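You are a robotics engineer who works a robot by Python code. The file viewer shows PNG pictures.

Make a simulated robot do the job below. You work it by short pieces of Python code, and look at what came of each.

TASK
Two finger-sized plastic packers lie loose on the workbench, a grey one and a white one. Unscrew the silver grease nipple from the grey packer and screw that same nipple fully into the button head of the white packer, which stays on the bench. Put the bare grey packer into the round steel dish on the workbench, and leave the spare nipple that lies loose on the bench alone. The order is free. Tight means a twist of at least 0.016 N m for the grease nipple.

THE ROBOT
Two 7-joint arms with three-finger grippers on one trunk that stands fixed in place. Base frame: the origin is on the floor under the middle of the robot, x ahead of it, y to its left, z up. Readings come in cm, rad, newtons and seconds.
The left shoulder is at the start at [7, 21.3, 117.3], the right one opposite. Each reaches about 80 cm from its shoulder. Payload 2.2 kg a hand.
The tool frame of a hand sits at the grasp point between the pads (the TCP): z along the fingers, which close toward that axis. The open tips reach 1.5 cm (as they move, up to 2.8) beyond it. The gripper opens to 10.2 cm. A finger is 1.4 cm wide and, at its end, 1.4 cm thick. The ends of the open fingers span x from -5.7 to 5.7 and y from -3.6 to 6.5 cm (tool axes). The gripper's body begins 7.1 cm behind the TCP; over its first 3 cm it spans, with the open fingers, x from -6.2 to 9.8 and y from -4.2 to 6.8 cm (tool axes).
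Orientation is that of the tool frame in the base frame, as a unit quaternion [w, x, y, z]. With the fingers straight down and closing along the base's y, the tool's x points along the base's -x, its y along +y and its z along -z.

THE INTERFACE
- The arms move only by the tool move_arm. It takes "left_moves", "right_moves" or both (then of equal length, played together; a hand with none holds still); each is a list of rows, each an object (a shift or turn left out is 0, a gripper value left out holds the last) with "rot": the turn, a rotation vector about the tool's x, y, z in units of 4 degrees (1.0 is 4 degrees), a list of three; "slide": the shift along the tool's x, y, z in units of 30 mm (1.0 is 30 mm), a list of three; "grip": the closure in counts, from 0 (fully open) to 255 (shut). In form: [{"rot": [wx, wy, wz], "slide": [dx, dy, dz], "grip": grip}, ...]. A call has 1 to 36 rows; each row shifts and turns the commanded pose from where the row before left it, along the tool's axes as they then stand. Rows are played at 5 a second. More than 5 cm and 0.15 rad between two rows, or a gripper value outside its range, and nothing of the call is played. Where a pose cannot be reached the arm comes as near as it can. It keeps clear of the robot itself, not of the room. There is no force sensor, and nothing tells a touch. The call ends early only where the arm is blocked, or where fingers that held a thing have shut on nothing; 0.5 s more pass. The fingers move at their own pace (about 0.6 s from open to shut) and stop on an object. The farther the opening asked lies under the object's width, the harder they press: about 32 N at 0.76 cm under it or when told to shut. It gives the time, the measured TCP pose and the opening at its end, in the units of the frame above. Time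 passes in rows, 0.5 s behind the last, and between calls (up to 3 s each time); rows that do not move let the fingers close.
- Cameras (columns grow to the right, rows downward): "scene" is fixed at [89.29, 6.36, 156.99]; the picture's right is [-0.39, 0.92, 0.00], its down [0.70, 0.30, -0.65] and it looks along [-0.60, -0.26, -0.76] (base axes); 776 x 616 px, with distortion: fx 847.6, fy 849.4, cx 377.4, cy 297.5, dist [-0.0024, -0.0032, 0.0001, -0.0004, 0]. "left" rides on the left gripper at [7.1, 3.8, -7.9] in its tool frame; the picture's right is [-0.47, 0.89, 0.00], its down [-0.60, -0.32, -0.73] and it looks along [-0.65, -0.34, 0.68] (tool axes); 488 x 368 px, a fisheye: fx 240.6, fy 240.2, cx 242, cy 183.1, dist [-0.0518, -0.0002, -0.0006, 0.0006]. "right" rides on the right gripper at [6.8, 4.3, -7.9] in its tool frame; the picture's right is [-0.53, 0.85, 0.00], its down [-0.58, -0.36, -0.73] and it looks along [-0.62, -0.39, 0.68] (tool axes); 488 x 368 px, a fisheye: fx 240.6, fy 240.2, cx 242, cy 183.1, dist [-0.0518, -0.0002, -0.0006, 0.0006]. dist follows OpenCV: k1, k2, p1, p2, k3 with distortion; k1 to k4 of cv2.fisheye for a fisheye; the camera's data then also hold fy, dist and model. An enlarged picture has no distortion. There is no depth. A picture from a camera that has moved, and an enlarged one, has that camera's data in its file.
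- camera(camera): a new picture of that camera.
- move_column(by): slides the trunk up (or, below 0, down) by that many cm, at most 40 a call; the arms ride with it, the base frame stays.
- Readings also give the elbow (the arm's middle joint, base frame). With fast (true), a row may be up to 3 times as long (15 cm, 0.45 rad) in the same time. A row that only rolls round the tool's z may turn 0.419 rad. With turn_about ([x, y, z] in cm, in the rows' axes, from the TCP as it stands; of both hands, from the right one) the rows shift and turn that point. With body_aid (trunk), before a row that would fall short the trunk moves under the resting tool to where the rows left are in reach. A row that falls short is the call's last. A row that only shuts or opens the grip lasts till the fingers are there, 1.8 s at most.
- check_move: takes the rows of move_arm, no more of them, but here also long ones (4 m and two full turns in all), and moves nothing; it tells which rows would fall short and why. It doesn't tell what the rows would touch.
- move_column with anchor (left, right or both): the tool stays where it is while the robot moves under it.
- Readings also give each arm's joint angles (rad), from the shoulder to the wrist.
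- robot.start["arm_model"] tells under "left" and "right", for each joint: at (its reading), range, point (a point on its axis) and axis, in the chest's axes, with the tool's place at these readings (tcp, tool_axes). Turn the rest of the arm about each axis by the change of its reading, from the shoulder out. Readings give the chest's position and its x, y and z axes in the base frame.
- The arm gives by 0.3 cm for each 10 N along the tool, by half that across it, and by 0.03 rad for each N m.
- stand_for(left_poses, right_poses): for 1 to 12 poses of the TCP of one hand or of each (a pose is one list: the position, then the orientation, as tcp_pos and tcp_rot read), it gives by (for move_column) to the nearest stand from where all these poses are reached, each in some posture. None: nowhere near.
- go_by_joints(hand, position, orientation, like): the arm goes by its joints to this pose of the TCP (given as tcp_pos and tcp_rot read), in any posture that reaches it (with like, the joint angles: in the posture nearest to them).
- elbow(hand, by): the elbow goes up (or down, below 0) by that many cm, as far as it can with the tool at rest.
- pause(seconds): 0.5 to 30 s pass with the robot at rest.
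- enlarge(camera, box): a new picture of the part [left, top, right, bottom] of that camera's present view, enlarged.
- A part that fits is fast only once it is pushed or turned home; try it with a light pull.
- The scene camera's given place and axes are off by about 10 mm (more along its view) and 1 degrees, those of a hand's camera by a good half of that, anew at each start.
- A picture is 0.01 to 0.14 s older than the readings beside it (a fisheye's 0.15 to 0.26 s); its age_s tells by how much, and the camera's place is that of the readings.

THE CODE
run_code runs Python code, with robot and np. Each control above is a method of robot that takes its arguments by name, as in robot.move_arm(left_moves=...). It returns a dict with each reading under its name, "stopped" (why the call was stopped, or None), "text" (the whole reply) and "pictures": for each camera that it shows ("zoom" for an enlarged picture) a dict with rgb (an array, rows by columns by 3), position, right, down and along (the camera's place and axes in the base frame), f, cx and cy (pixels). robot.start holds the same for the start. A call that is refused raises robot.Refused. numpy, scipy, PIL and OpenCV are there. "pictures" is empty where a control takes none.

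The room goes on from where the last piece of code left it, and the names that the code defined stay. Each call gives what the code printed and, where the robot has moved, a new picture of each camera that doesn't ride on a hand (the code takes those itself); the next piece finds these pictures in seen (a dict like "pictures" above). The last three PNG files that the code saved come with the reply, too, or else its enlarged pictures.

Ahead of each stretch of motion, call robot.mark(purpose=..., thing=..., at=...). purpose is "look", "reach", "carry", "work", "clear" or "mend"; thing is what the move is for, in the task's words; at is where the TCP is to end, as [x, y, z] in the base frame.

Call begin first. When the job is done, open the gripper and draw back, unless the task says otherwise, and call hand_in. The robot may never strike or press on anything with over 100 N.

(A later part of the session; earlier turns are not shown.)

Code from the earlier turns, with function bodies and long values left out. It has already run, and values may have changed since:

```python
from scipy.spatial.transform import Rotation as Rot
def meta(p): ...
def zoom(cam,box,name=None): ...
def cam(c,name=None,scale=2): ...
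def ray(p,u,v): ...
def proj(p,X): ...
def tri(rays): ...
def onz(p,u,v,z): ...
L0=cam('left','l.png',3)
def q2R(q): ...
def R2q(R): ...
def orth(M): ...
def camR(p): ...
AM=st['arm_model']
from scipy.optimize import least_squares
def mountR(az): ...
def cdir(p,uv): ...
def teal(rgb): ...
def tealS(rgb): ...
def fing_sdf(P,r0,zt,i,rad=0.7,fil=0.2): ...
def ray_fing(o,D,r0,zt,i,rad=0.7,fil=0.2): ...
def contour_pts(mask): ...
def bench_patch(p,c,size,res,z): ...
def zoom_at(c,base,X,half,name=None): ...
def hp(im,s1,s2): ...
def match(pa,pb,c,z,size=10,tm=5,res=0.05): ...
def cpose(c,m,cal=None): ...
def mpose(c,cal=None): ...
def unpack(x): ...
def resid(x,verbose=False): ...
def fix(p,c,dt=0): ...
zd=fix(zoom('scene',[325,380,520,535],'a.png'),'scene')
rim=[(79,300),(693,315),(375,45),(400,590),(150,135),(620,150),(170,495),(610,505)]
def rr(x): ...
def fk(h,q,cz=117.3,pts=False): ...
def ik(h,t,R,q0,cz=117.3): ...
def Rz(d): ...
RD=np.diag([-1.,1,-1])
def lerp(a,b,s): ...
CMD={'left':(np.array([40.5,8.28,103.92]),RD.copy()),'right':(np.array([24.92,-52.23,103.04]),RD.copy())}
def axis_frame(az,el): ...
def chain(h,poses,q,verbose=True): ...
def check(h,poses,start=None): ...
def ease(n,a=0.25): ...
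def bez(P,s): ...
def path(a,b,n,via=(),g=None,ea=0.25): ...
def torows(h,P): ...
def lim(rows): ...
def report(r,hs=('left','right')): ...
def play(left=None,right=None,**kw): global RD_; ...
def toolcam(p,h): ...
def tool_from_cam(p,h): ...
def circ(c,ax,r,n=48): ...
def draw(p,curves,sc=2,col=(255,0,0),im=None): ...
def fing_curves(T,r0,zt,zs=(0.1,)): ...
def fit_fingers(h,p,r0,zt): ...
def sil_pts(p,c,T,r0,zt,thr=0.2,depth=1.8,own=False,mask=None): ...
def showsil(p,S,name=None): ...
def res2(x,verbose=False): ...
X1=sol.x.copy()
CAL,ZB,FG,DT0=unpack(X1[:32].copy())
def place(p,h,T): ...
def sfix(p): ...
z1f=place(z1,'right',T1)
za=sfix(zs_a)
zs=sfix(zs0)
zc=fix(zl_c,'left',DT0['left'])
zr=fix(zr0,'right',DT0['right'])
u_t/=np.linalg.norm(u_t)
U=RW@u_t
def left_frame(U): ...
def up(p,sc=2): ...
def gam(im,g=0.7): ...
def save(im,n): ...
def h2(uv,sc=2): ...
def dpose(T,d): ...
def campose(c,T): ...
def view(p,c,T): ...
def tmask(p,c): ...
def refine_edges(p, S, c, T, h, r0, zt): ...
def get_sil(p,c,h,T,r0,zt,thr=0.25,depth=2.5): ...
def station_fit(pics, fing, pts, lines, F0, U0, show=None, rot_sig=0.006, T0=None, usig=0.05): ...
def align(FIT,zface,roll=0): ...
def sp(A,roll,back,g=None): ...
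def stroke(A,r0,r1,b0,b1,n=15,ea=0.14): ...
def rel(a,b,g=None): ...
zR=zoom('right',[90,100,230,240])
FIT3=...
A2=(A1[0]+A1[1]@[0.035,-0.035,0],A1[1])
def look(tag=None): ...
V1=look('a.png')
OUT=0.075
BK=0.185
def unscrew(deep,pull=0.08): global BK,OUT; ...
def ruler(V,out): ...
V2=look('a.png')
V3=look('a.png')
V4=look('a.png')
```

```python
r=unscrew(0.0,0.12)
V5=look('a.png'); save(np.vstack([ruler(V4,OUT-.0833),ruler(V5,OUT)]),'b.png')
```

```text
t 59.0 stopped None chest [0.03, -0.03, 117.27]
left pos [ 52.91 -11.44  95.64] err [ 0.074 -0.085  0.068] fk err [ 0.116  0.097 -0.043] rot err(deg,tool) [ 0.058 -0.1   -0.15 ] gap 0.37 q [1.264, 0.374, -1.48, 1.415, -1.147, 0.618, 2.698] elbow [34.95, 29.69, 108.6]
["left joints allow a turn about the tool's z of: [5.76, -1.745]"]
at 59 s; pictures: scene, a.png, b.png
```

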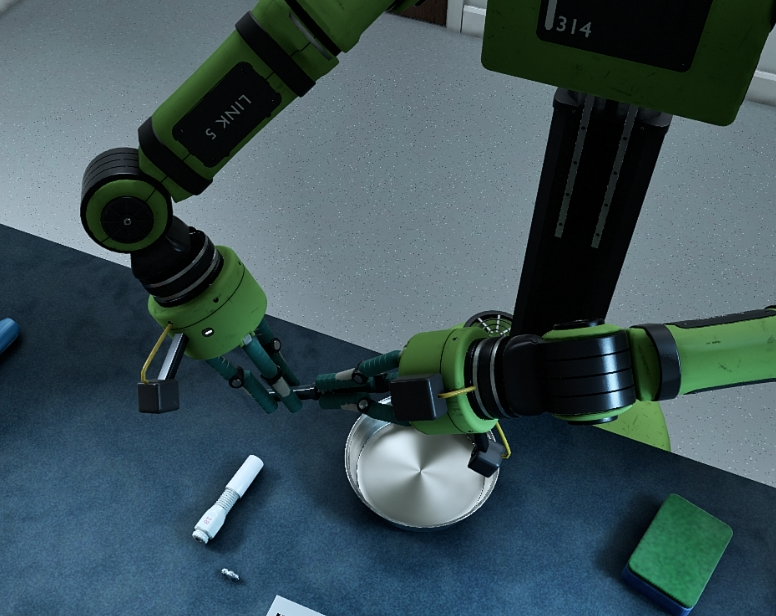

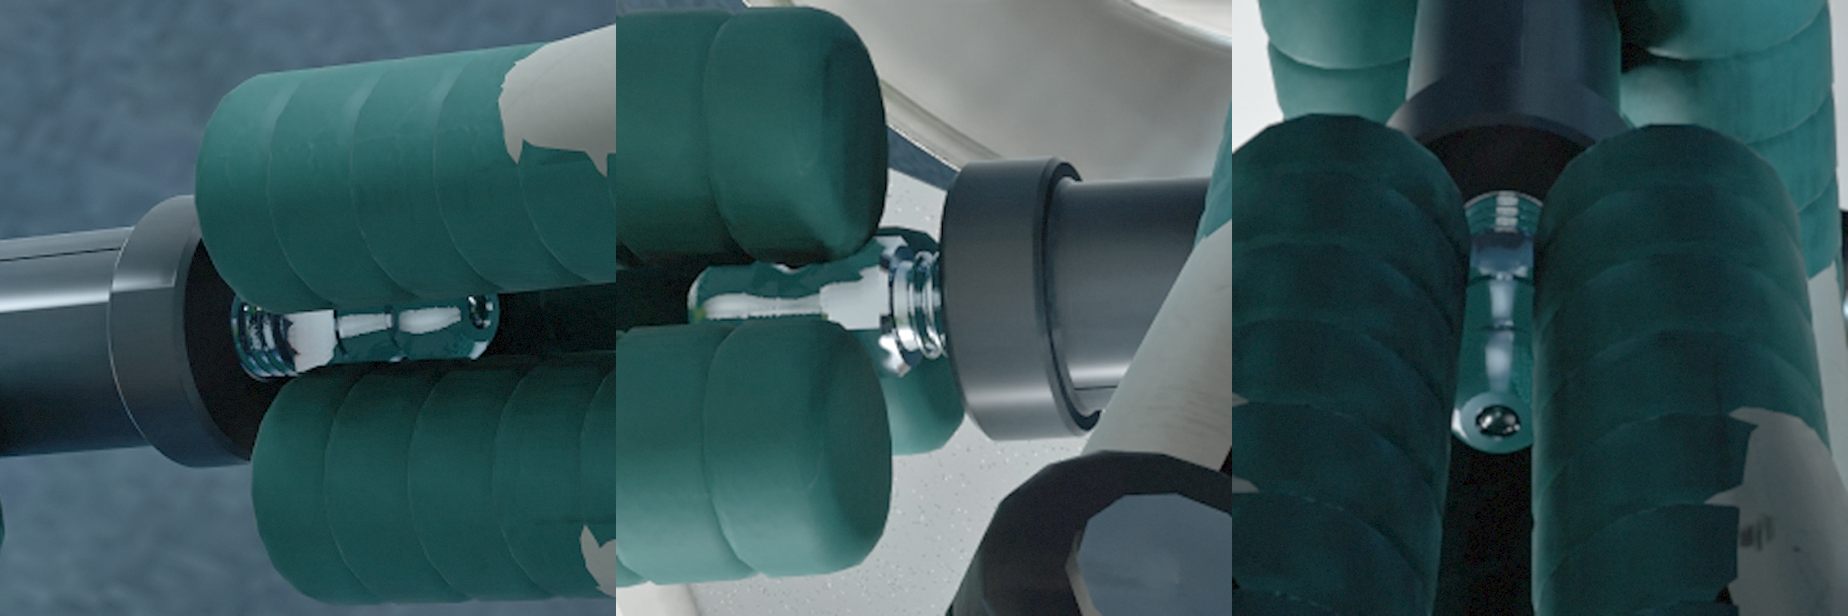

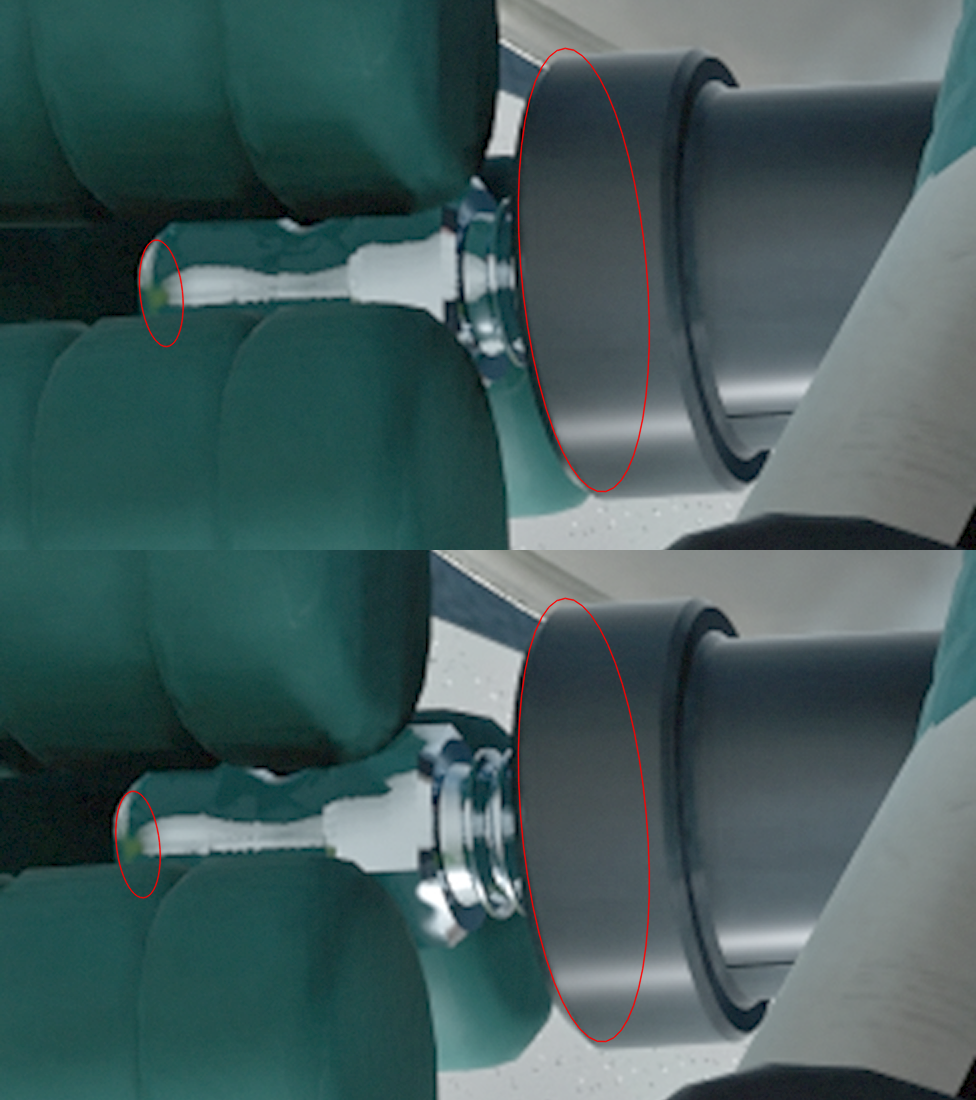

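```python
r=unscrew(0.06,0.14)
V6=look('a.png'); save(np.vstack([ruler(V5,OUT-.0833),ruler(V6,OUT)]),'b.png')
```

```text
t 67.2 stopped None chest [0.04, -0.04, 117.24]
left pos [ 52.97 -11.17  95.71] err [0.138 0.148 0.117] fk err [-0.05   0.155  0.038] rot err(deg,tool) [-0.294 -0.179 -0.126] gap 0.37 q [1.257, 0.38, -1.468, 1.428, -1.168, 0.623, 2.714] elbow [34.78, 30.05, 108.65]
["left joints allow a turn about the tool's z of: [5.76, -1.745]"]
at 67 s; pictures: scene, a.png, b.png
```

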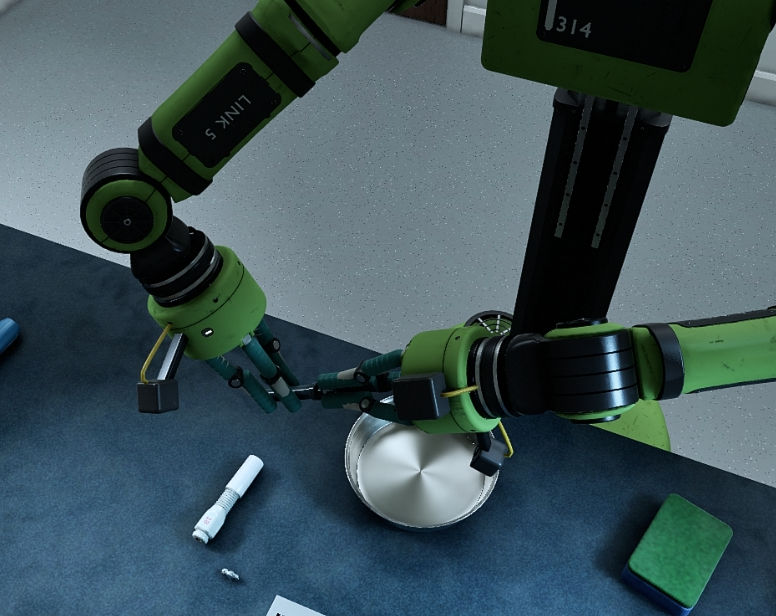

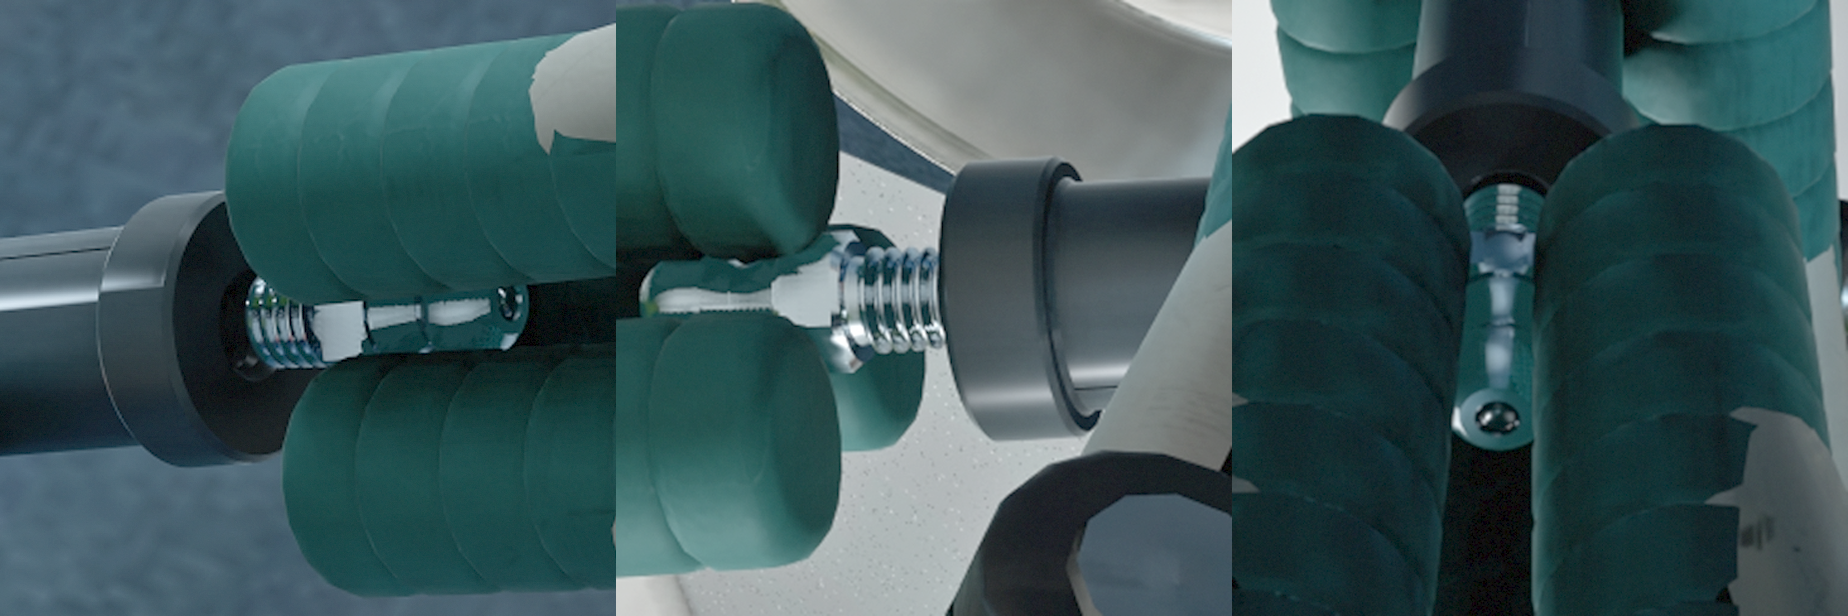

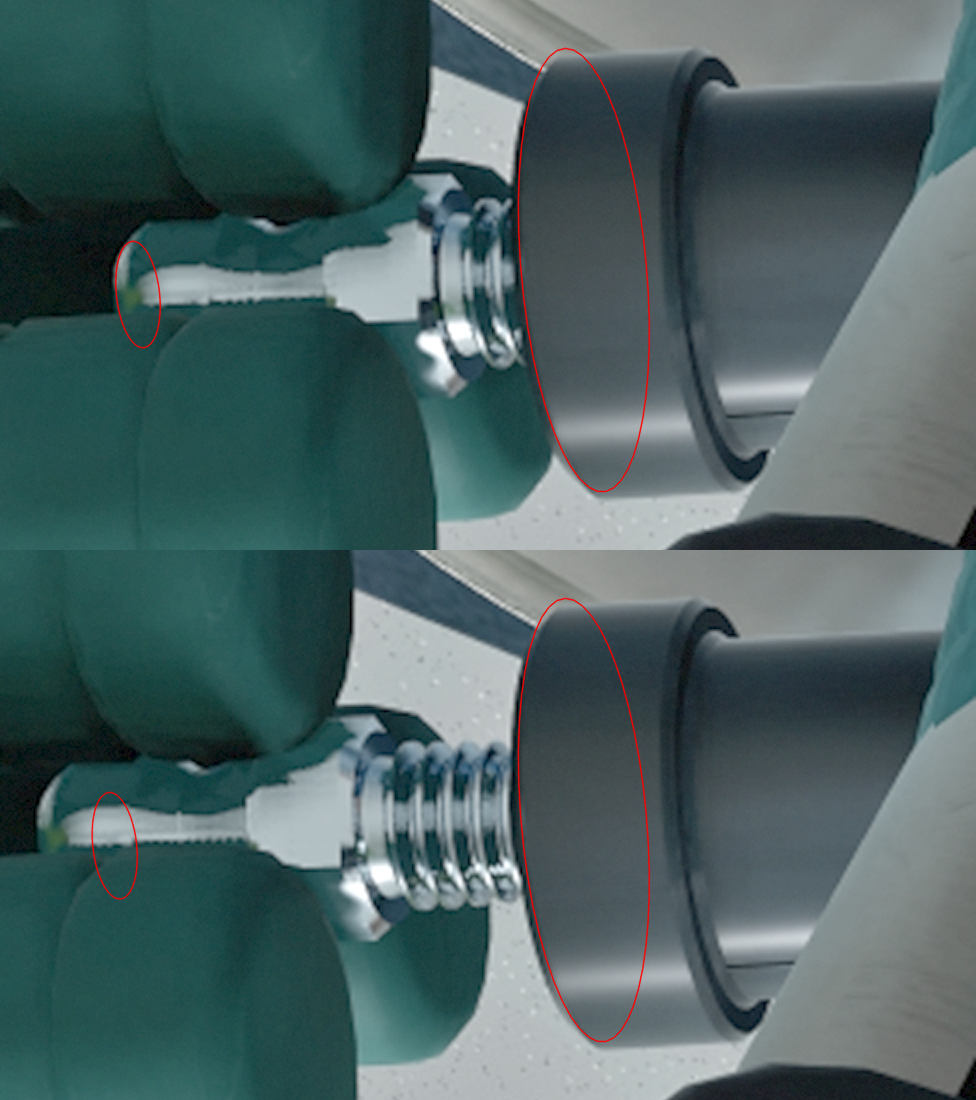

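```python
dish=onz(sfix(zd),379,362,ZB+0.15); print('dish',dish)
qR=np.array(r['right_joint angles'])
def ikb(h,t,R,q0,cz=117.3):
    lo,hi=np.array(AM[h]['range']).T
    def f(q):
        a,B=fk(h,q,cz); return np.r_[a-t,30*Rot.from_matrix(B.T@R).as_rotvec(),0.05*(q-q0)]
    s=least_squares(f,np.clip(q0,lo+.031,hi-.031),bounds=(lo+.03,hi-.03)); return s.x,round(float(np.linalg.norm(s.fun[:6])),2)
LS=(np.array([52,10,103.]),CMD['left'][1])
for pos,az in(((49.7,-5.5,83.1),90),((50.5,-7,83.1),60),((51.5,-7.5,83.1),45),((50,-8.5,83.1),20)):
    D=(np.array(pos),axis_frame(az,0)@Rz(-300)); Dh=(D[0]+[0,0,7],D[1])
    q=qR
    for s in np.linspace(0,1,8)[1:]: q,e=ikb('right',*lerp(CMD['right'],Dh,s),q)
    q2,e2=ikb('right',*D,q)
    print(pos,az,q,e,q2,e2)
    print(robot.check_move(left_moves=[rel(CMD['left'],LS),{},{}],right_moves=[{},rel(CMD['right'],Dh),rel(Dh,D)])['text'])
```

```text
dish [49.427 -5.204 80.018]
(49.7, -5.5, 83.1) 90 [ 1.464 -0.371  2.487  0.065  0.616  1.611 -0.188] 9.98 [ 1.319 -0.361  2.509  0.065  0.548  1.452 -0.186] 8.88
right hand would fall short: row 2, 3 (row 2: the arm would meet the robot's body; short by 11.7 cm and 0.401 rad; the last pose is in reach with the trunk moved by -10.0 cm; with body_aid the robot looks for a place from which the rows are in reach)
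(50.5, -7, 83.1) 60 [ 1.525 -0.371  2.536  0.206  0.594  1.548  0.256] 9.87 [ 1.42  -0.371  2.536  0.298  0.595  1.349  0.208] 8.76
right hand would fall short: row 2, 3 (row 2: the arm would meet the robot's body; short by 10.3 cm and 0.646 rad; the last pose is in reach with the trunk moved by -10.0 cm; with body_aid the robot looks for a place from which the rows are in reach)
(51.5, -7.5, 83.1) 45 [ 1.604 -0.371  2.536  0.395  0.657  1.459  0.397] 9.15 [ 1.472 -0.371  2.536  0.414  0.643  1.29   0.39 ] 8.04
right hand would fall short: row 2, 3 (row 2: the arm would meet the robot's body; short by 9.9 cm and 0.855 rad; the last pose is in reach with the trunk moved by -10.0 cm; with body_aid the robot looks for a place from which the rows are in reach)
(50, -8.5, 83.1) 20 [ 1.685 -0.371  2.536  0.615  0.73   1.388  0.68 ] 10.34 [ 1.53  -0.371  2.536  0.584  0.716  1.236  0.7  ] 9.2
right hand would fall short: row 2, 3 (row 2: the arm would meet the robot's body; short by 9.4 cm and 1.152 rad; the last pose is in reach with the trunk moved by -5.0 cm; with body_aid the robot looks for a place from which the rows are in reach)
at 67 s; pictures: scene
```

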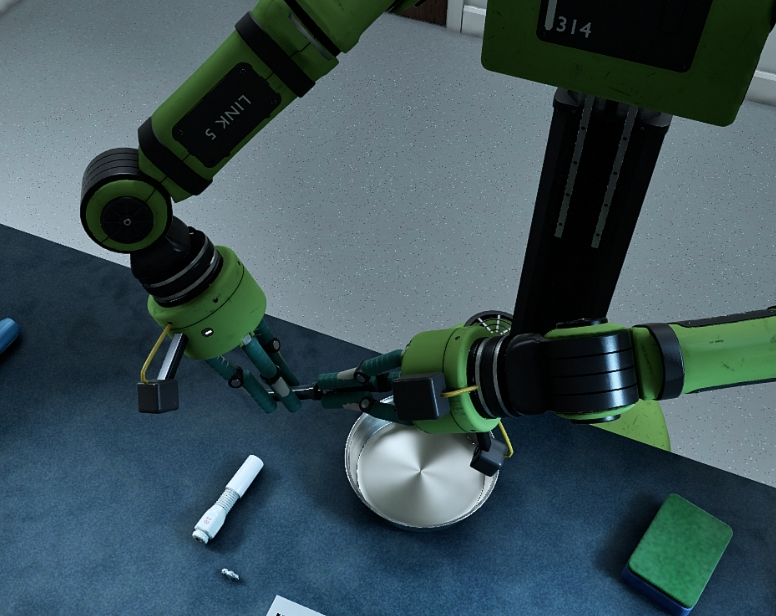

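```python
def Rx(d): return Rot.from_rotvec([np.radians(d),0,0]).as_matrix()
mid_t=np.array([1.505,-3.467,2.195])-3.5*np.array([0.497,-0.867,-0.031])
for pos,az,lean in(((50,-7.3),0,18),((50,-7.3),0,22),((50,-7.3),0,26),((50,-7.3),0,30),((50.2,-7.2),15,22),((50.2,-7.2),15,26),((50.2,-7.2),15,30)):
    Rd=Rz(az)@Rx(lean)@axis_frame(0,0)@Rz(-300); D=(np.array([*pos,81.5])-Rd@mid_t,Rd); Dh=(D[0]-7*Rd[:,2],D[1])
    q=qR
    for s in np.linspace(0,1,8)[1:]: q,e=ikb('right',*lerp(CMD['right'],Dh,s),q)
    q2,e2=ikb('right',*D,q)
    print(pos,az,lean,Rd[:,2],q,e,q2,e2)
    print(robot.check_move(left_moves=[rel(CMD['left'],LS),{},{}],right_moves=[{},rel(CMD['right'],Dh),rel(Dh,D)])['text'])
```

```text
(50, -7.3) 0 18 [ 0.     0.309 -0.951] [ 1.928 -0.371  2.536  1.373  1.251  1.225  0.276] 6.47 [ 1.725 -0.371  2.536  1.195  1.299  1.144  0.336] 6.82
right hand would fall short: row 2, 3 (row 2: the arm would meet the robot's body; short by 6.2 cm and 1.065 rad; another posture of the arm reaches the last pose; with body_aid the robot looks for a place from which the rows are in reach)
(50, -7.3) 0 22 [ 0.     0.375 -0.927] [ 1.937 -0.371  2.536  1.443  1.324  1.235  0.186] 5.13 [ 1.735 -0.371  2.536  1.263  1.384  1.164  0.239] 5.87
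right hand would fall short: row 2, 3 (row 2: the arm would meet the robot's body; short by 5.3 cm and 0.942 rad; another posture of the arm reaches the last pose; with body_aid the robot looks for a place from which the rows are in reach)
(50, -7.3) 0 26 [ 0.     0.438 -0.899] [ 1.938 -0.371  2.536  1.5    1.389  1.252  0.111] 3.76 [ 1.738 -0.371  2.536  1.317  1.458  1.191  0.158] 4.87
right hand would fall short: row 2, 3 (row 2: the arm would meet the robot's body; short by 4.0 cm and 0.733 rad; another posture of the arm reaches the last pose; with body_aid the robot looks for a place from which the rows are in reach)
(50, -7.3) 0 30 [ 0.     0.5   -0.866] [ 1.934 -0.371  2.536  1.545  1.449  1.274  0.045] 2.37 [ 1.738 -0.371  2.536  1.361  1.524  1.223  0.09 ] 3.86
right hand would fall short: row 2, 3 (row 2: the arm would meet the robot's body; short by 2.3 cm and 0.436 rad; another posture of the arm reaches the last pose; with body_aid the robot looks for a place from which the rows are in reach)
(50.2, -7.2) 15 22 [-0.097  0.362 -0.927] [ 1.896 -0.371  2.536  1.287  1.209  1.289  0.11 ] 3.68 [ 1.708 -0.371  2.536  1.14   1.262  1.215  0.149] 4.54
right hand would fall short: row 2, 3 (row 2: the arm would meet the robot's body; short by 4.5 cm and 0.716 rad; another posture of the arm reaches the last pose; with body_aid the robot looks for a place from which the rows are in reach)
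(50.2, -7.2) 15 26 [-0.113  0.423 -0.899] [ 1.898 -0.371  2.536  1.333  1.26   1.304  0.053] 2.2 [ 1.713 -0.371  2.536  1.186  1.321  1.24   0.087] 3.43
right hand would fall short: row 2, 3 (row 2: the arm would meet the robot's body; short by 2.7 cm and 0.454 rad; another posture of the arm reaches the last pose; with body_aid the robot looks for a place from which the rows are in reach)
(50.2, -7.2) 15 30 [-0.129  0.483 -0.866] [ 1.895 -0.371  2.536  1.37   1.308  1.324  0.005] 0.71 [ 1.713 -0.371  2.536  1.223  1.373  1.269  0.035] 2.31
right hand would fall short: row 3 (row 3: the arm would meet the robot's body; short by 5.1 cm and 0.0 rad; another posture of the arm reaches the last pose; with body_aid the robot looks for a place from which the rows are in reach)
at 67 s; pictures: scene
```

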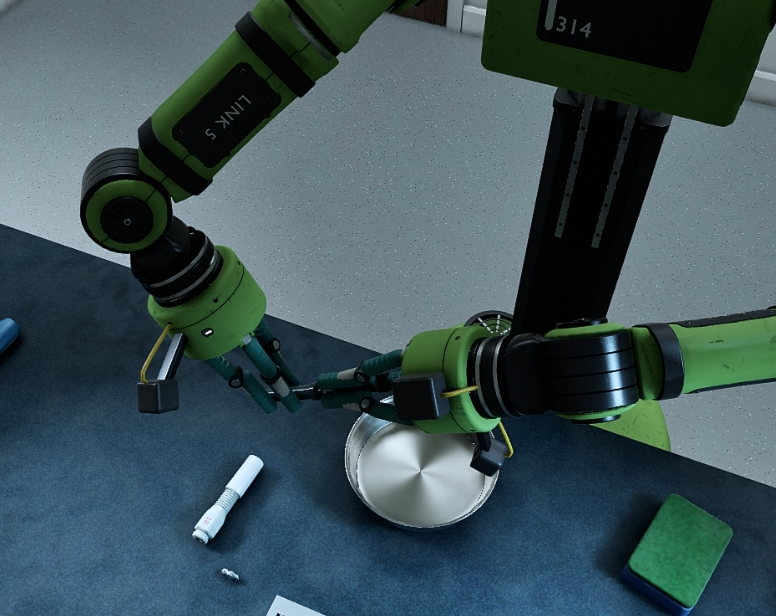

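```python
for az in(30,45,60):
  for lean in(20,24,28):
    pos=dish[:2]+(Rz(az)@[0,-2.0,0])[:2]
    Rd=Rz(az)@Rx(lean)@axis_frame(0,0)@Rz(-300); D=(np.array([*pos,81.4])-Rd@mid_t,Rd); Dh=(D[0]-6*Rd[:,2],D[1])
    q=qR
    for s in np.linspace(0,1,8)[1:]: q,e=ikb('right',*lerp(CMD['right'],Dh,s),q)
    q2,e2=ikb('right',*D,q)
    print(pos,az,lean,q,e,q2,e2)
    print(robot.check_move(left_moves=[rel(CMD['left'],LS),{},{}],right_moves=[{},rel(CMD['right'],Dh),rel(Dh,D)])['text'][:130])
```

```text
[50.427 -6.936] 30 20 [ 1.817 -0.371  2.536  1.078  1.085  1.334  0.059] 3.45 [ 1.665 -0.371  2.536  0.975  1.113  1.262  0.09 ] 4.02
right hand would fall short: row 2, 3 (row 2: the arm would meet the robot's body; short by 5.4 cm and 0.646 rad; the last pose is
[50.427 -6.936] 30 24 [ 1.821 -0.371  2.536  1.12   1.127  1.35   0.013] 1.94 [ 1.672 -0.371  2.536  1.017  1.163  1.285  0.04 ] 2.84
right hand would fall short: row 2, 3 (row 2: the arm would meet the robot's body; short by 3.5 cm and 0.419 rad; another posture 
[50.427 -6.936] 30 28 [ 1.822 -0.371  2.536  1.154  1.166  1.369 -0.025] 0.43 [ 1.676 -0.371  2.536  1.051  1.207  1.312 -0.003] 1.65
right hand would fall short: row 3 (row 3: joint 2, 3 at its end (1 is at the shoulder); short by 1.0 cm and 0.0 rad; another post
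[50.841 -6.618] 45 20 [ 1.761 -0.371  2.536  0.9    0.981  1.404 -0.027] 2.39 [ 1.621 -0.371  2.536  0.822  0.998  1.327 -0.003] 2.99
right hand would fall short: row 2, 3 (row 2: the arm would meet the robot's body; short by 6.7 cm and 0.628 rad; another posture 
[50.841 -6.618] 45 24 [ 1.765 -0.371  2.536  0.934  1.014  1.421 -0.06 ] 0.83 [ 1.628 -0.371  2.536  0.856  1.036  1.353 -0.04 ] 1.76
right hand would fall short: row 3 (row 3: joint 2, 3 at its end (1 is at the shoulder); short by 3.0 cm and 0.0 rad; another post
[50.841 -6.618] 45 28 [ 1.718 -0.362  2.466  0.888  1.09   1.496 -0.075] 0.0 [ 1.631 -0.371  2.536  0.884  1.071  1.381 -0.07 ] 0.52
every row is in reach
[51.159 -6.204] 60 20 [ 1.7   -0.371  2.536  0.715  0.882  1.478 -0.124] 1.53 [ 1.57  -0.371  2.536  0.661  0.887  1.398 -0.106] 2.17
right hand would fall short: row 2, 3 (row 2: the arm would meet the robot's body; short by 6.2 cm and 0.419 rad; another posture 
[51.159 -6.204] 60 24 [ 1.696 -0.371  2.522  0.733  0.916  1.506 -0.146] 0.0 [ 1.576 -0.371  2.536  0.688  0.916  1.426 -0.131] 0.89
every row is in reach
[51.159 -6.204] 60 28 [ 1.561 -0.284  2.412  0.457  1.008  1.662 -0.062] 0.0 [ 1.535 -0.371  2.439  0.648  1.02   1.506 -0.144] 0.0
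every row is in reach
at 67 s; pictures: scene
```

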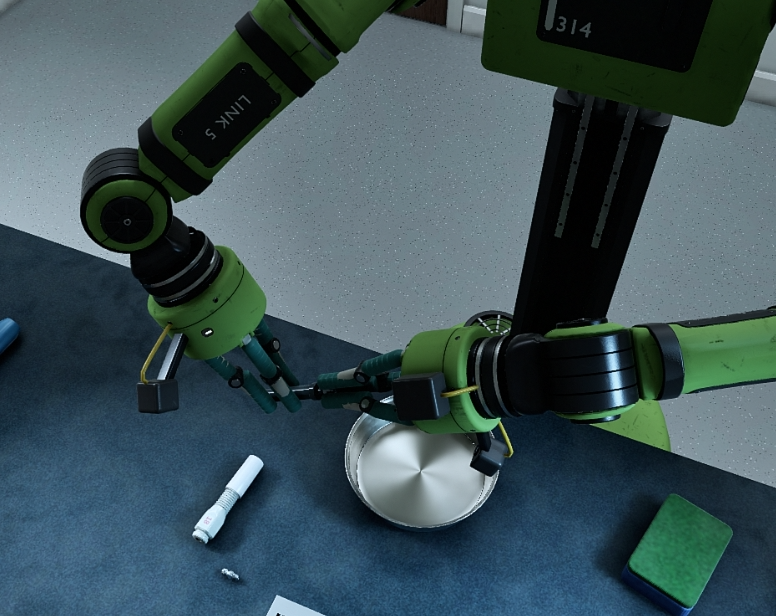

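```python
T3=FIT3[0]
dc,e=tri([ray(sfix(zd),379,362),ray(place(zR,'right',T3['right']),*h2((731,22)))]); print('dish floor',dc,e)
save(gam(up(zR)),'a.png')
FWW=axis_frame(105,40); UW=FWW[:,0]; JW=np.array([55.1,-20.7,80.54])+9.66*UW
LS=(JW+23*UW,left_frame(UW)@Rz(-115)); print(LS[0])
az,lean=60,26
pos=dish[:2]+(Rz(az)@[0,-2.0,0])[:2]
Rd=Rz(az)@Rx(lean)@axis_frame(0,0)@Rz(-300); D=(np.array([*pos,81.65])-Rd@mid_t,Rd)
for r0 in(1.65,2.0): print('lowest finger',min(c[:,2].min() for c in fing_curves(D,r0,2.78,zs=(0,))))
N=20
W0=CMD['right']; PR=[W0]*2
for s in ease(N-2):
    PR.append((bez([W0[0],W0[0]+[1,2,-1],D[0]-7*Rd[:,2],D[0]-3*Rd[:,2],D[0]],s),lerp(W0,D,min(1,s/0.75))[1]))
PL=path(CMD['left'],LS,13,via=[CMD['left'][0]+8*U],ea=0.35)
print(lim(torows('right',PR)),lim(torows('left',PL)))
print(robot.check_move(right_moves=torows('right',PR),left_moves=torows('left',PL+[LS]*7))['text'])
def hand_pts(T,r0):
    P=[np.vstack(fing_curves(T,r0,2.78,zs=(0,1,2,3,4))),np.vstack(fing_curves(T,r0+.9,2.78,zs=(4.3,5.5)))]
    P+=[circ(T[0]+T[1]@[0,0,z],T[1][:,2],4.8) for z in(-7.1,-10,-13,-17,-21)]
    for a,rr_,zz in((30,(7,9.1,11),(-6.9,-9,-11)),(150,(5,7.8),(-7.5,-11))):
        P.append(np.array([T[0]+T[1]@Rz(a)@[x,y,z] for x in rr_ for y in(-2,2) for z in zz]))
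    return np.vstack(P)
from scipy.spatial.distance import cdist
rimP=circ([*dish[:2],83.05],[0,0,1],7.55,200)
for j,p in enumerate(PR):
    l=(PL+[LS]*7)[j]; hp_=hand_pts(p,1.66); pk=np.array([p[0]+p[1]@(mid_t+s*u_t) for s in np.linspace(-3.5,3.5,8)])
    print(j,'rim',round(cdist(np.vstack([hp_,pk]),rimP).min(),1),'left',round(cdist(np.vstack([hp_,pk]),hand_pts(l,1.0)).min(),1),end=' | ')
```

```text
dish floor [49.935 -5.049 80.988] [0.016, 0.016]
[ 48.625   3.467 101.533]
lowest finger 80.37596095258044
lowest finger 80.29924600189236
(np.float64(1.45), np.float64(0.08)) (np.float64(1.98), np.float64(0.027))
every row is in reach
0 rim 9.7 left 0.6 | 1 rim 9.7 left 1.2 | 2 rim 9.6 left 2.2 | 3 rim 9.5 left 3.5 | 4 rim 9.1 left 5.2 | 5 rim 8.5 left 6.8 | 6 rim 7.6 left 8.2 | 7 rim 6.6 left 8.6 | 8 rim 5.6 left 9.2 | 9 rim 4.4 left 9.6 | 10 rim 3.3 left 9.9 | 11 rim 2.3 left 10.0 | 12 rim 1.8 left 9.9 | 13 rim 1.9 left 9.6 | 14 rim 2.1 left 9.5 | 15 rim 2.2 left 9.4 | 16 rim 2.0 left 9.4 | 17 rim 1.7 left 9.3 | 18 rim 1.6 left 9.3 | 19 rim 1.5 left 9.3 |
at 67 s; pictures: scene, a.png
```

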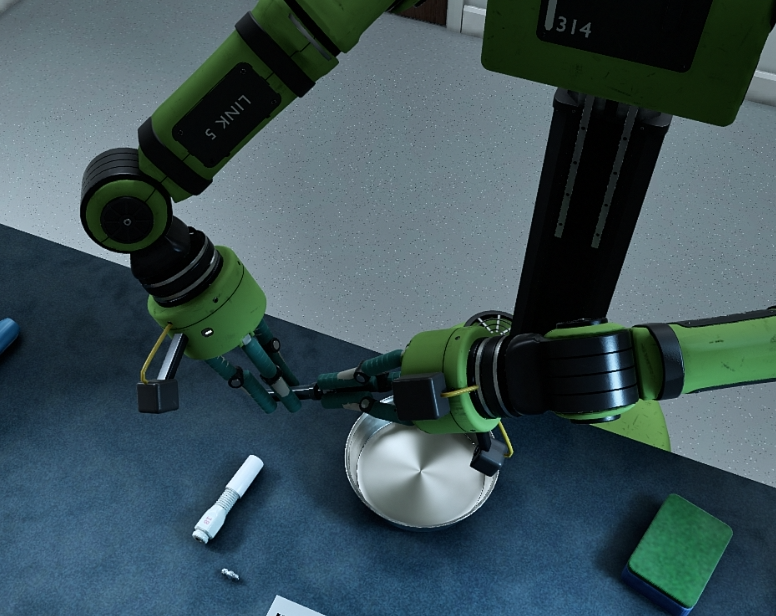

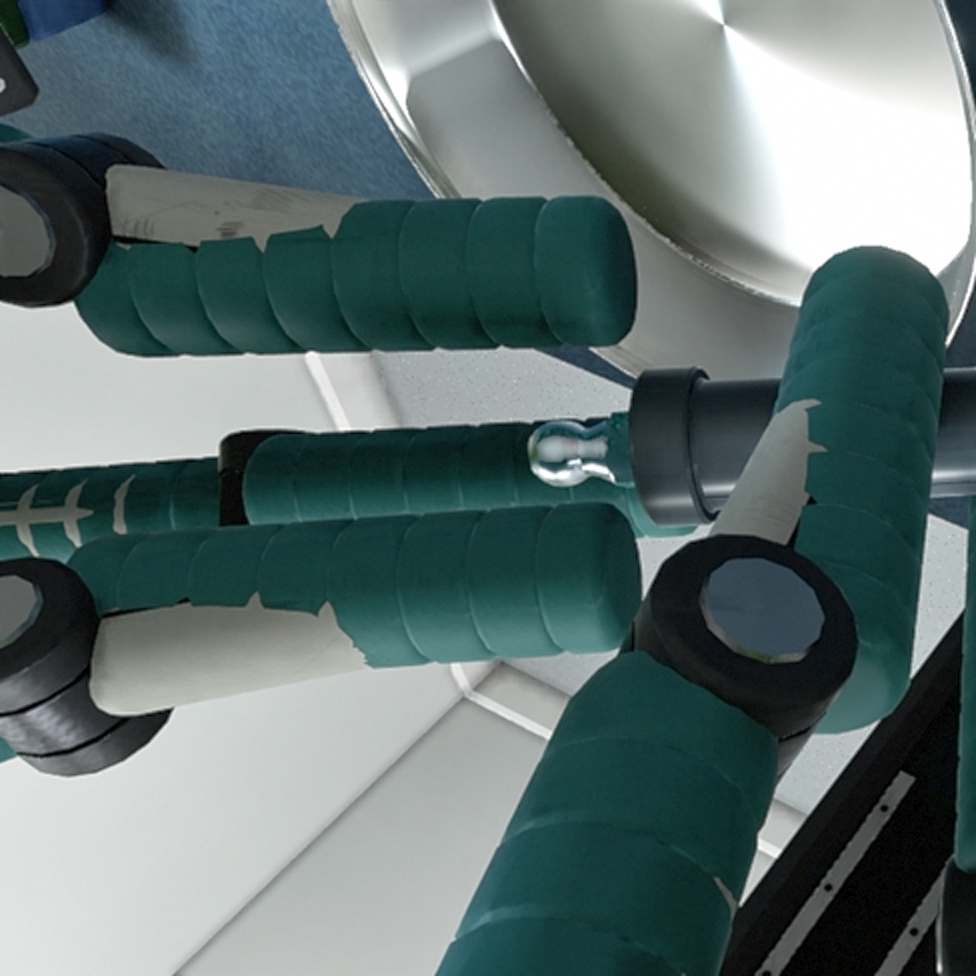

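```python
L0f=fix(L0,'left',DT0['left'])
dc,e=tri([ray(sfix(zd),379,362),ray(place(zR,'right',T3['right']),*h2((723,23))),ray(L0f,*h2((580,412),3))]); print('dish floor',dc,e)
zdf=sfix(zd)
s=least_squares(lambda x:[np.linalg.norm(onz(zdf,u_,v_,x[0])[:2]-dc[:2])-x[1] for u_,v_ in rim],[84,7.5]); print('rim',s.x,s.fun); rimz,rimr=s.x
s=least_squares(lambda x:[np.linalg.norm(onz(zdf,u_,v_,x[0])[:2]-dc[:2])-x[1] for u_,v_ in [(127,365),(634,370),(380,146),(200,207),(560,212),(160,470),(598,500)]],[81,6.2]); print('floor edge',s.x,s.fun)
dish=dc; rimP=circ([*dish[:2],rimz],[0,0,1],rimr,200)
az,lean=60,25
pos=dish[:2]+(Rz(az)@[0,-2.0,0])[:2]
Rd=Rz(az)@Rx(lean)@axis_frame(0,0)@Rz(-300); D=(np.array([*pos,82.55])-Rd@mid_t,Rd)
for r0 in(1.65,2.0): print('lowest finger',min(c[:,2].min() for c in fing_curves(D,r0,2.78,zs=(0,))))
PR=[W0]*2
for s in ease(N-2):
    PR.append((bez([W0[0],W0[0]+[1,2,-1],D[0]-7*Rd[:,2],D[0]-3*Rd[:,2],D[0]],s),lerp(W0,D,min(1,s/0.75))[1]))
print(robot.check_move(right_moves=torows('right',PR),left_moves=torows('left',PL+[LS]*7))['text'])
print([round(float(cdist(np.vstack([hand_pts(p,1.66),[p[0]+p[1]@(mid_t+s*u_t) for s in np.linspace(-3.5,3.5,8)]]),rimP).min()),1) for p in PR])
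```

```text
dish floor [49.857 -5.059 81.048] [0.114, 0.146, 0.206]
rim [83.869  7.475] [-0.01   0.017  0.025  0.116 -0.001 -0.016 -0.099 -0.031]
floor edge [80.967  6.353] [-0.02  -0.002 -0.05  -0.037  0.095 -0.076  0.09 ]
lowest finger 81.30280656625028
lowest finger 81.22884837044566
every row is in reach
[9.0, 9.0, 9.0, 8.8, 8.5, 7.9, 7.1, 6.2, 5.2, 4.2, 3.1, 2.3, 1.8, 1.8, 2.1, 2.2, 2.1, 1.8, 1.7, 1.6]
at 67 s; pictures: scene
```

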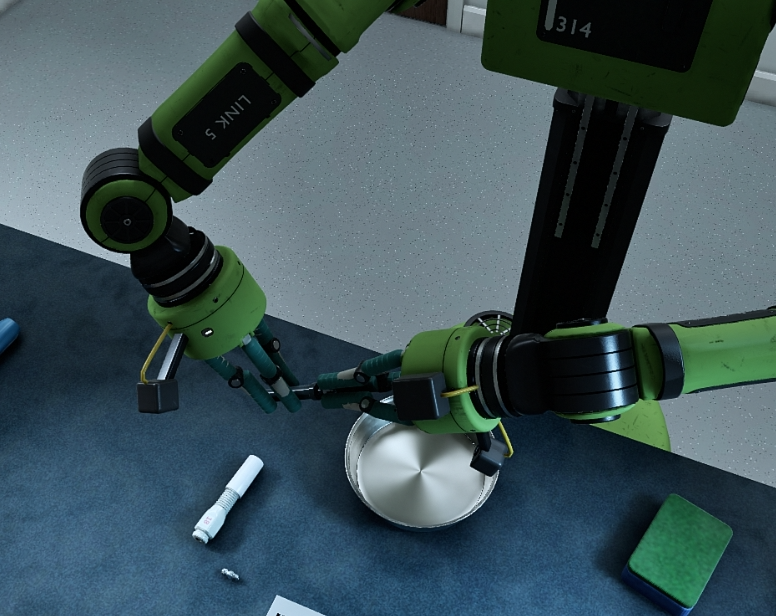

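```python
robot.mark(purpose='carry',thing='bare grey packer into the steel dish',at=D[0].round(1).tolist())
r=play(left=PL,right=PR)
a=zoom('scene',[330,380,520,531],'a.png'); b=zoom('right',[140,60,340,260]); c=zoom('left',[150,30,330,210])
save(np.hstack([gam(up(b)),gam(up(c))]),'b.png')
```

```text
t 71.3 stopped None chest [0.03, -0.03, 117.23]
left pos [ 48.63   3.53 101.66] err [0.005 0.063 0.127] fk err [-0.032  0.164  0.084] rot err(deg,tool) [-0.02   0.065  0.032] gap 0.37 q [1.611, 0.866, -1.686, 1.943, -1.276, 0.648, 3.011] elbow [28.96, 42.77, 117.93]
right pos [52.76 -7.06 84.5 ] err [ 0.127 -0.101  0.04 ] fk err [ 0.069 -0.048 -0.   ] rot err(deg,tool) [ 0.027 -0.106 -0.345] gap 1.64 q [1.6, -0.419, 2.443, 0.747, 1.018, 1.461, -0.175] elbow [35.13, -10.62, 116.04]
["left joints allow a turn about the tool's z of: [5.934, 0.0]", "right joints allow a turn about the tool's z of: [3.142, -2.793]"]
at 71 s; pictures: scene, a.png, b.png
```

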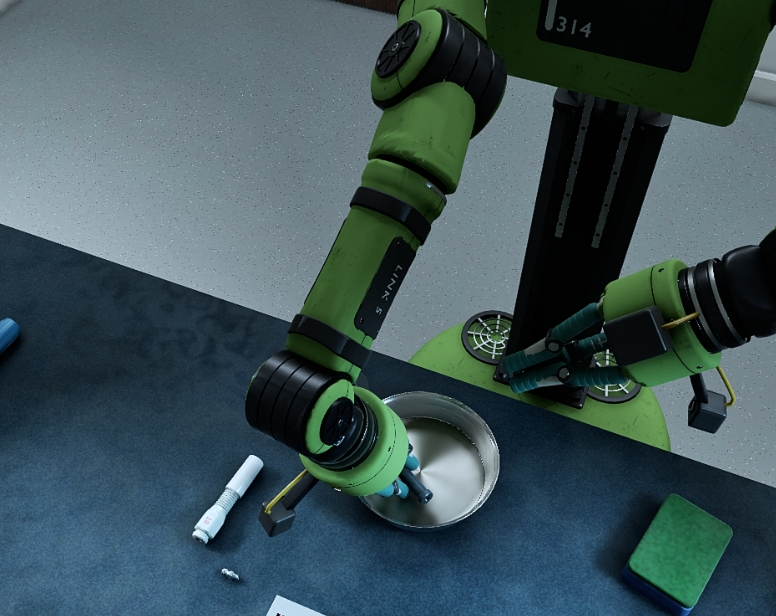

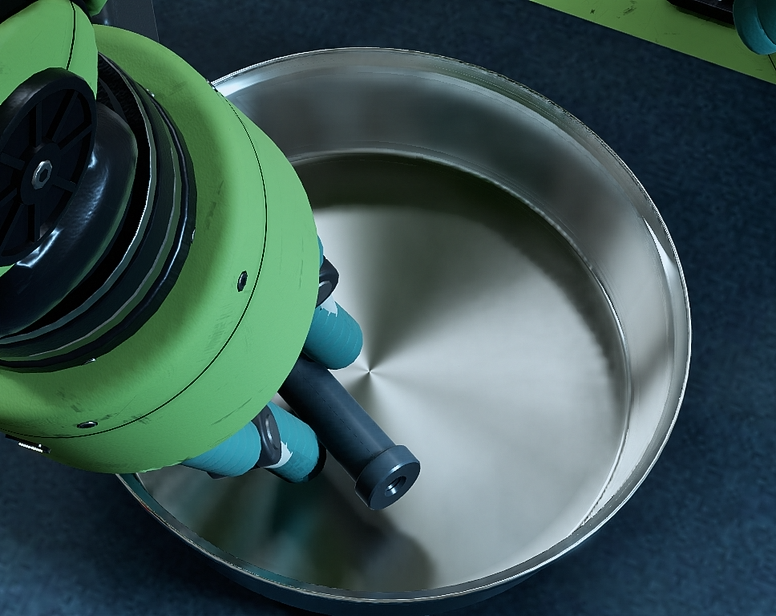

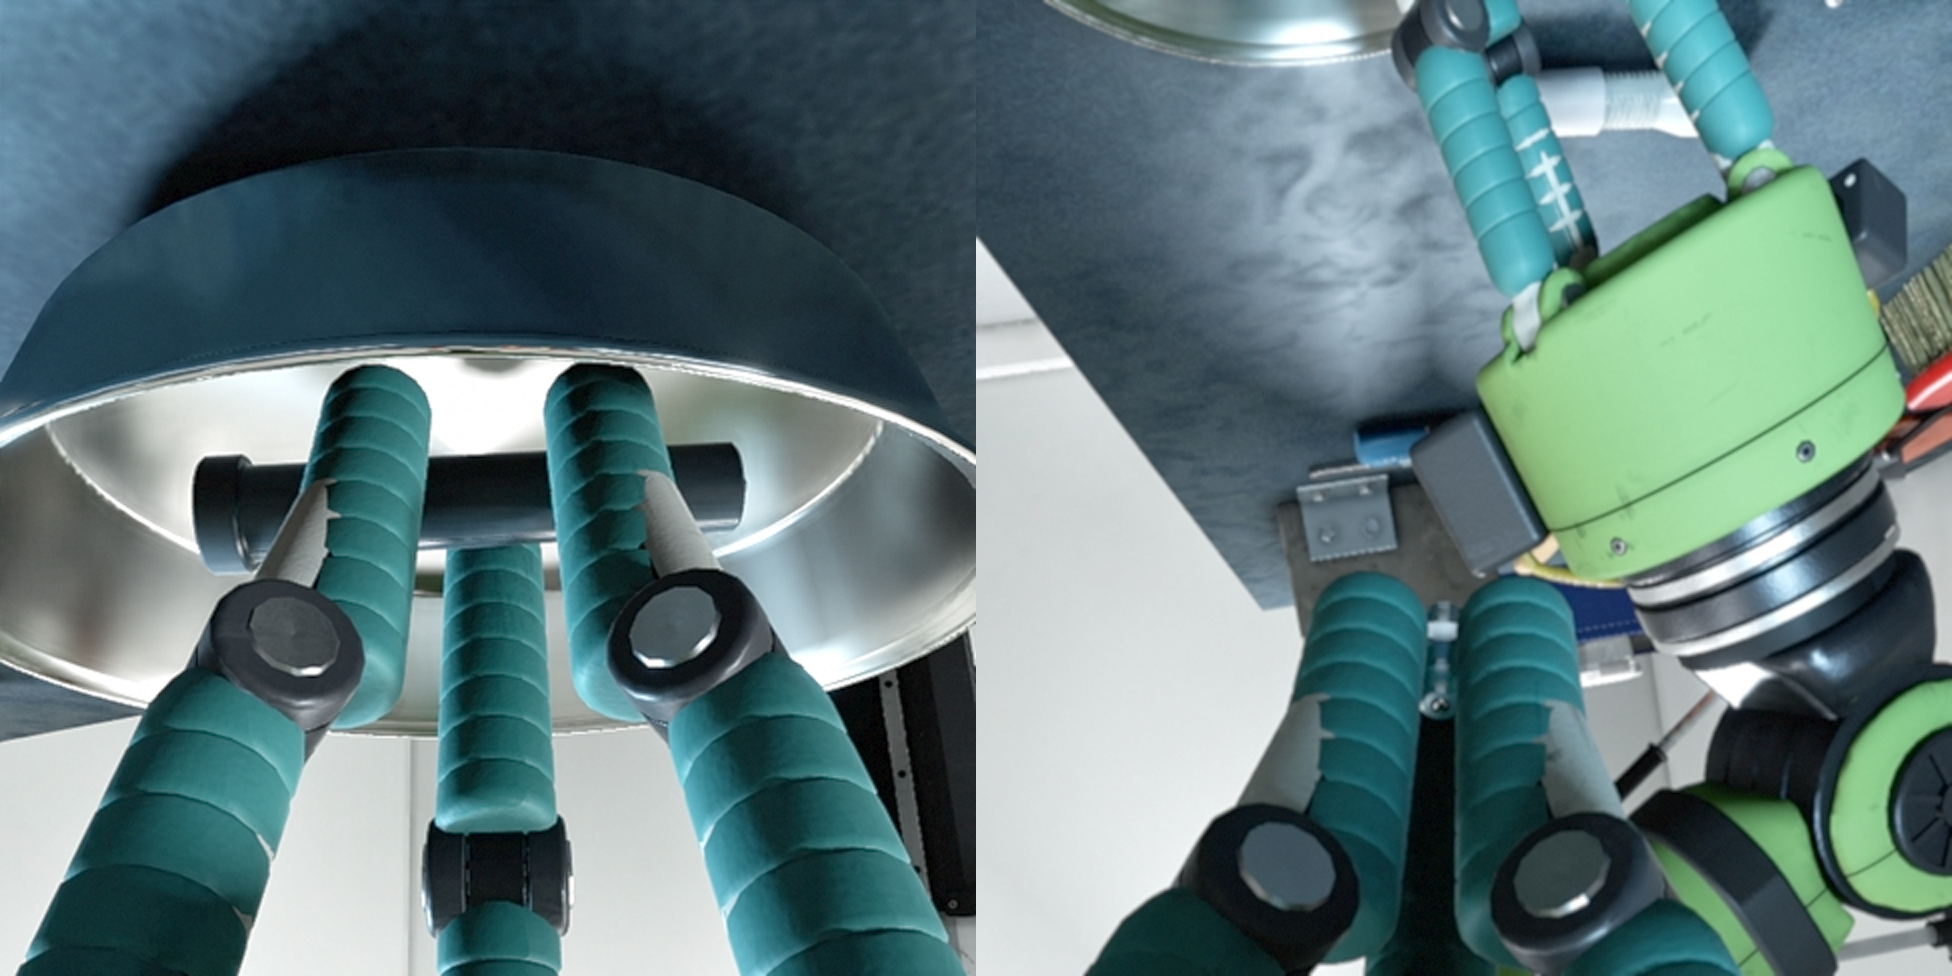

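```python
wt,e=tri([ray(zs,559,87),ray(zc,165,110),ray(zr,213,233)]); print('tail',wt,e)
w18,e=tri([ray(za,603,239),ray(zc,344,318),ray(z1f,*h2((309,610)))]); print('18',w18,e)
# axis from outline points
Lw=[(z1f,h2([(575,518),(695,524),(570,636),(725,639)]),0),(zs,[(525,67),(432,194),(587,103),(492,237)],0),(zc,[(197,93),(296,193),(139,135),(245,234)],0)]
def rw(x):
    a,b=x[:3],x[3:6]; u=(b-a)/np.linalg.norm(b-a); r=[(a-wt)*0.5]
    o,d=ray(za,516,424); r.append(np.cross(b-o,d)*2)
    for p,uv,k_ in Lw:
        for q in uv:
            o,d=ray(p,*q); n=np.cross(d,u); r.append([abs(n@(a-o))/np.linalg.norm(n)-x[6]])
    for q in h2([(445,521),(445,623)]):
        o,d=ray(z1f,*q); n=np.cross(d,u); r.append([abs(n@(a-o))/np.linalg.norm(n)-x[7]])
    return np.concatenate(r)
s=least_squares(rw,[*wt,64.75,-21.65,80.9,.9,.75]); print(s.x,s.fun); wt,wf=s.x[:3],s.x[3:6]; WLEN=np.linalg.norm(wf-wt); wu=(wf-wt)/WLEN; print(WLEN,wu)
def sr(p,q):
    o,d=ray(p,*q); X,_=tri([(o,d),(wt,wu)]); n=np.cross(d,wu); return round(float((X-wt)@wu),2),round(float(abs(n@(wt-o))/np.linalg.norm(n)),2)
print([sr(z1f,h2(q)) for q in [(568,518),(437,520),(400,511),(360,503),(300,500),(565,636),(430,623),(400,628),(360,636),(270,635)]])
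print([sr(za,q) for q in [(672,88),(592,155),(480,305),(649,411),(750,270),(460,365),(585,462),(604,433)]])
```

```text
tail [ 55.179 -20.693  80.725] [0.036, 0.053, 0.042]
18 [ 63.108 -21.519  81.811] [0.013, 0.015, 0.024]
[ 55.174 -20.748  80.718  64.805 -21.663  80.875   0.874   0.784] [-0.003 -0.027 -0.004  0.007 -0.002 -0.002  0.04   0.019  0.042  0.012
  0.008 -0.008 -0.009  0.017 -0.009 -0.064 -0.031 -0.017  0.007 -0.007]
9.675544183715521 [ 0.995 -0.095  0.016]
[(4.12, 0.91), (6.14, 0.8), (6.71, 0.92), (7.33, 1.01), (8.23, 1.02), (4.09, 0.92), (6.2, 0.78), (6.67, 0.88), (7.28, 1.02), (8.65, 1.05)]
[(6.04, 0.73), (7.07, 0.98), (8.94, 0.98), (8.81, 1.0), (7.08, 1.0), (9.53, 0.79), (9.58, 0.78), (9.24, 0.76)]
at 71 s; pictures: none, as the robot has not moved
```

```python
waz=np.degrees(np.arctan2(wu[1],wu[0])); gaz=waz-1.5
g=wt+5.5*wu+Rz(gaz)@[0,-0.57,0]-X1[32:35]; g[2]=82.8; GW=(g,Rz(120+gaz)@RD); print(waz,g)
Dup=(D[0]-4.5*Rd[:,2]+[0,0,0.8],D[1])
P1=[(*D,190),D,D]
P2=[]
for s in ease(20,0.25):
    p=bez([D[0],D[0]-6*Rd[:,2]+[0,0,1],D[0]-9*Rd[:,2]+[0,-2,1],GW[0]+[0,0,11],GW[0]+[0,0,8],GW[0]+[0,0,4],GW[0]],s)
    w=np.clip((s-0.15)/0.62,0,1)
    P2.append((p,lerp(D,GW,w)[1],190-65*w))
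print(lim(torows('right',P1+P2)),robot.check_move(right_moves=torows('right',P1+P2))['text'])
r0of=lambda c:0.7+5.1*(1-c/255)
print([round(float(cdist(hand_pts(p,r0of(p[2])),rimP).min()),1) for p in P2])
wax=np.array([wt+wu*s for s in np.linspace(0,WLEN,40)])
print([round(float(cdist(hand_pts(p,r0of(p[2])),wax).min()-1),2) for p in P2])
print([round(float(cdist(hand_pts(p,r0of(p[2])),hand_pts(LS,1)).min()),1) for p in P2])
```

```text
-5.4259094975516 [ 60.547 -21.785  82.8  ]
(np.float64(2.11), np.float64(0.133)) every row is in reach
[1.5, 2.0, 2.0, 1.7, 2.4, 3.7, 5.2, 6.2, 6.7, 7.2, 7.7, 8.2, 8.6, 9.0, 9.2, 9.1, 8.9, 8.3, 7.9, 7.8]
[7.33, 7.73, 8.37, 9.19, 10.07, 9.49, 8.82, 8.21, 7.66, 7.15, 6.34, 5.5, 4.62, 3.64, 2.4, 1.28, 0.58, 0.42, 0.48, 0.44]
[8.9, 8.8, 8.8, 9.1, 9.6, 10.7, 12.3, 14.0, 15.6, 16.5, 16.9, 17.2, 17.1, 16.8, 17.2, 17.6, 18.0, 18.2, 18.4, 18.5]
at 71 s; pictures: scene
```

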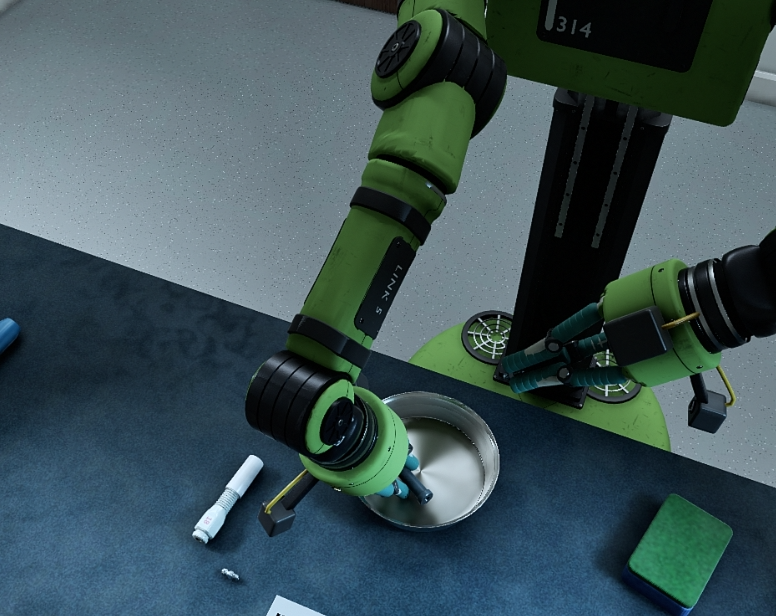

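```python
robot.mark(purpose='clear',thing='grey packer in the dish',at=D[0].round(1).tolist())
r=play(right=[(*D,188),D])
a=zoom('scene',[330,380,520,531],'a.png'); b=zoom('right',[140,60,340,260],'b.png')
```

```text
t 72.1 stopped None chest [0.0, -0.02, 117.23]
right pos [52.66 -7.07 84.62] err [ 0.027 -0.111  0.16 ] fk err [ 0.05  -0.024  0.064] rot err(deg,tool) [ 0.005 -0.118 -0.457] gap 2.38 q [1.604, -0.421, 2.445, 0.754, 1.019, 1.459, -0.18] elbow [35.36, -10.6, 115.99]
["right joints allow a turn about the tool's z of: [3.142, -2.793]"]
at 72 s; pictures: scene, a.png, b.png
```

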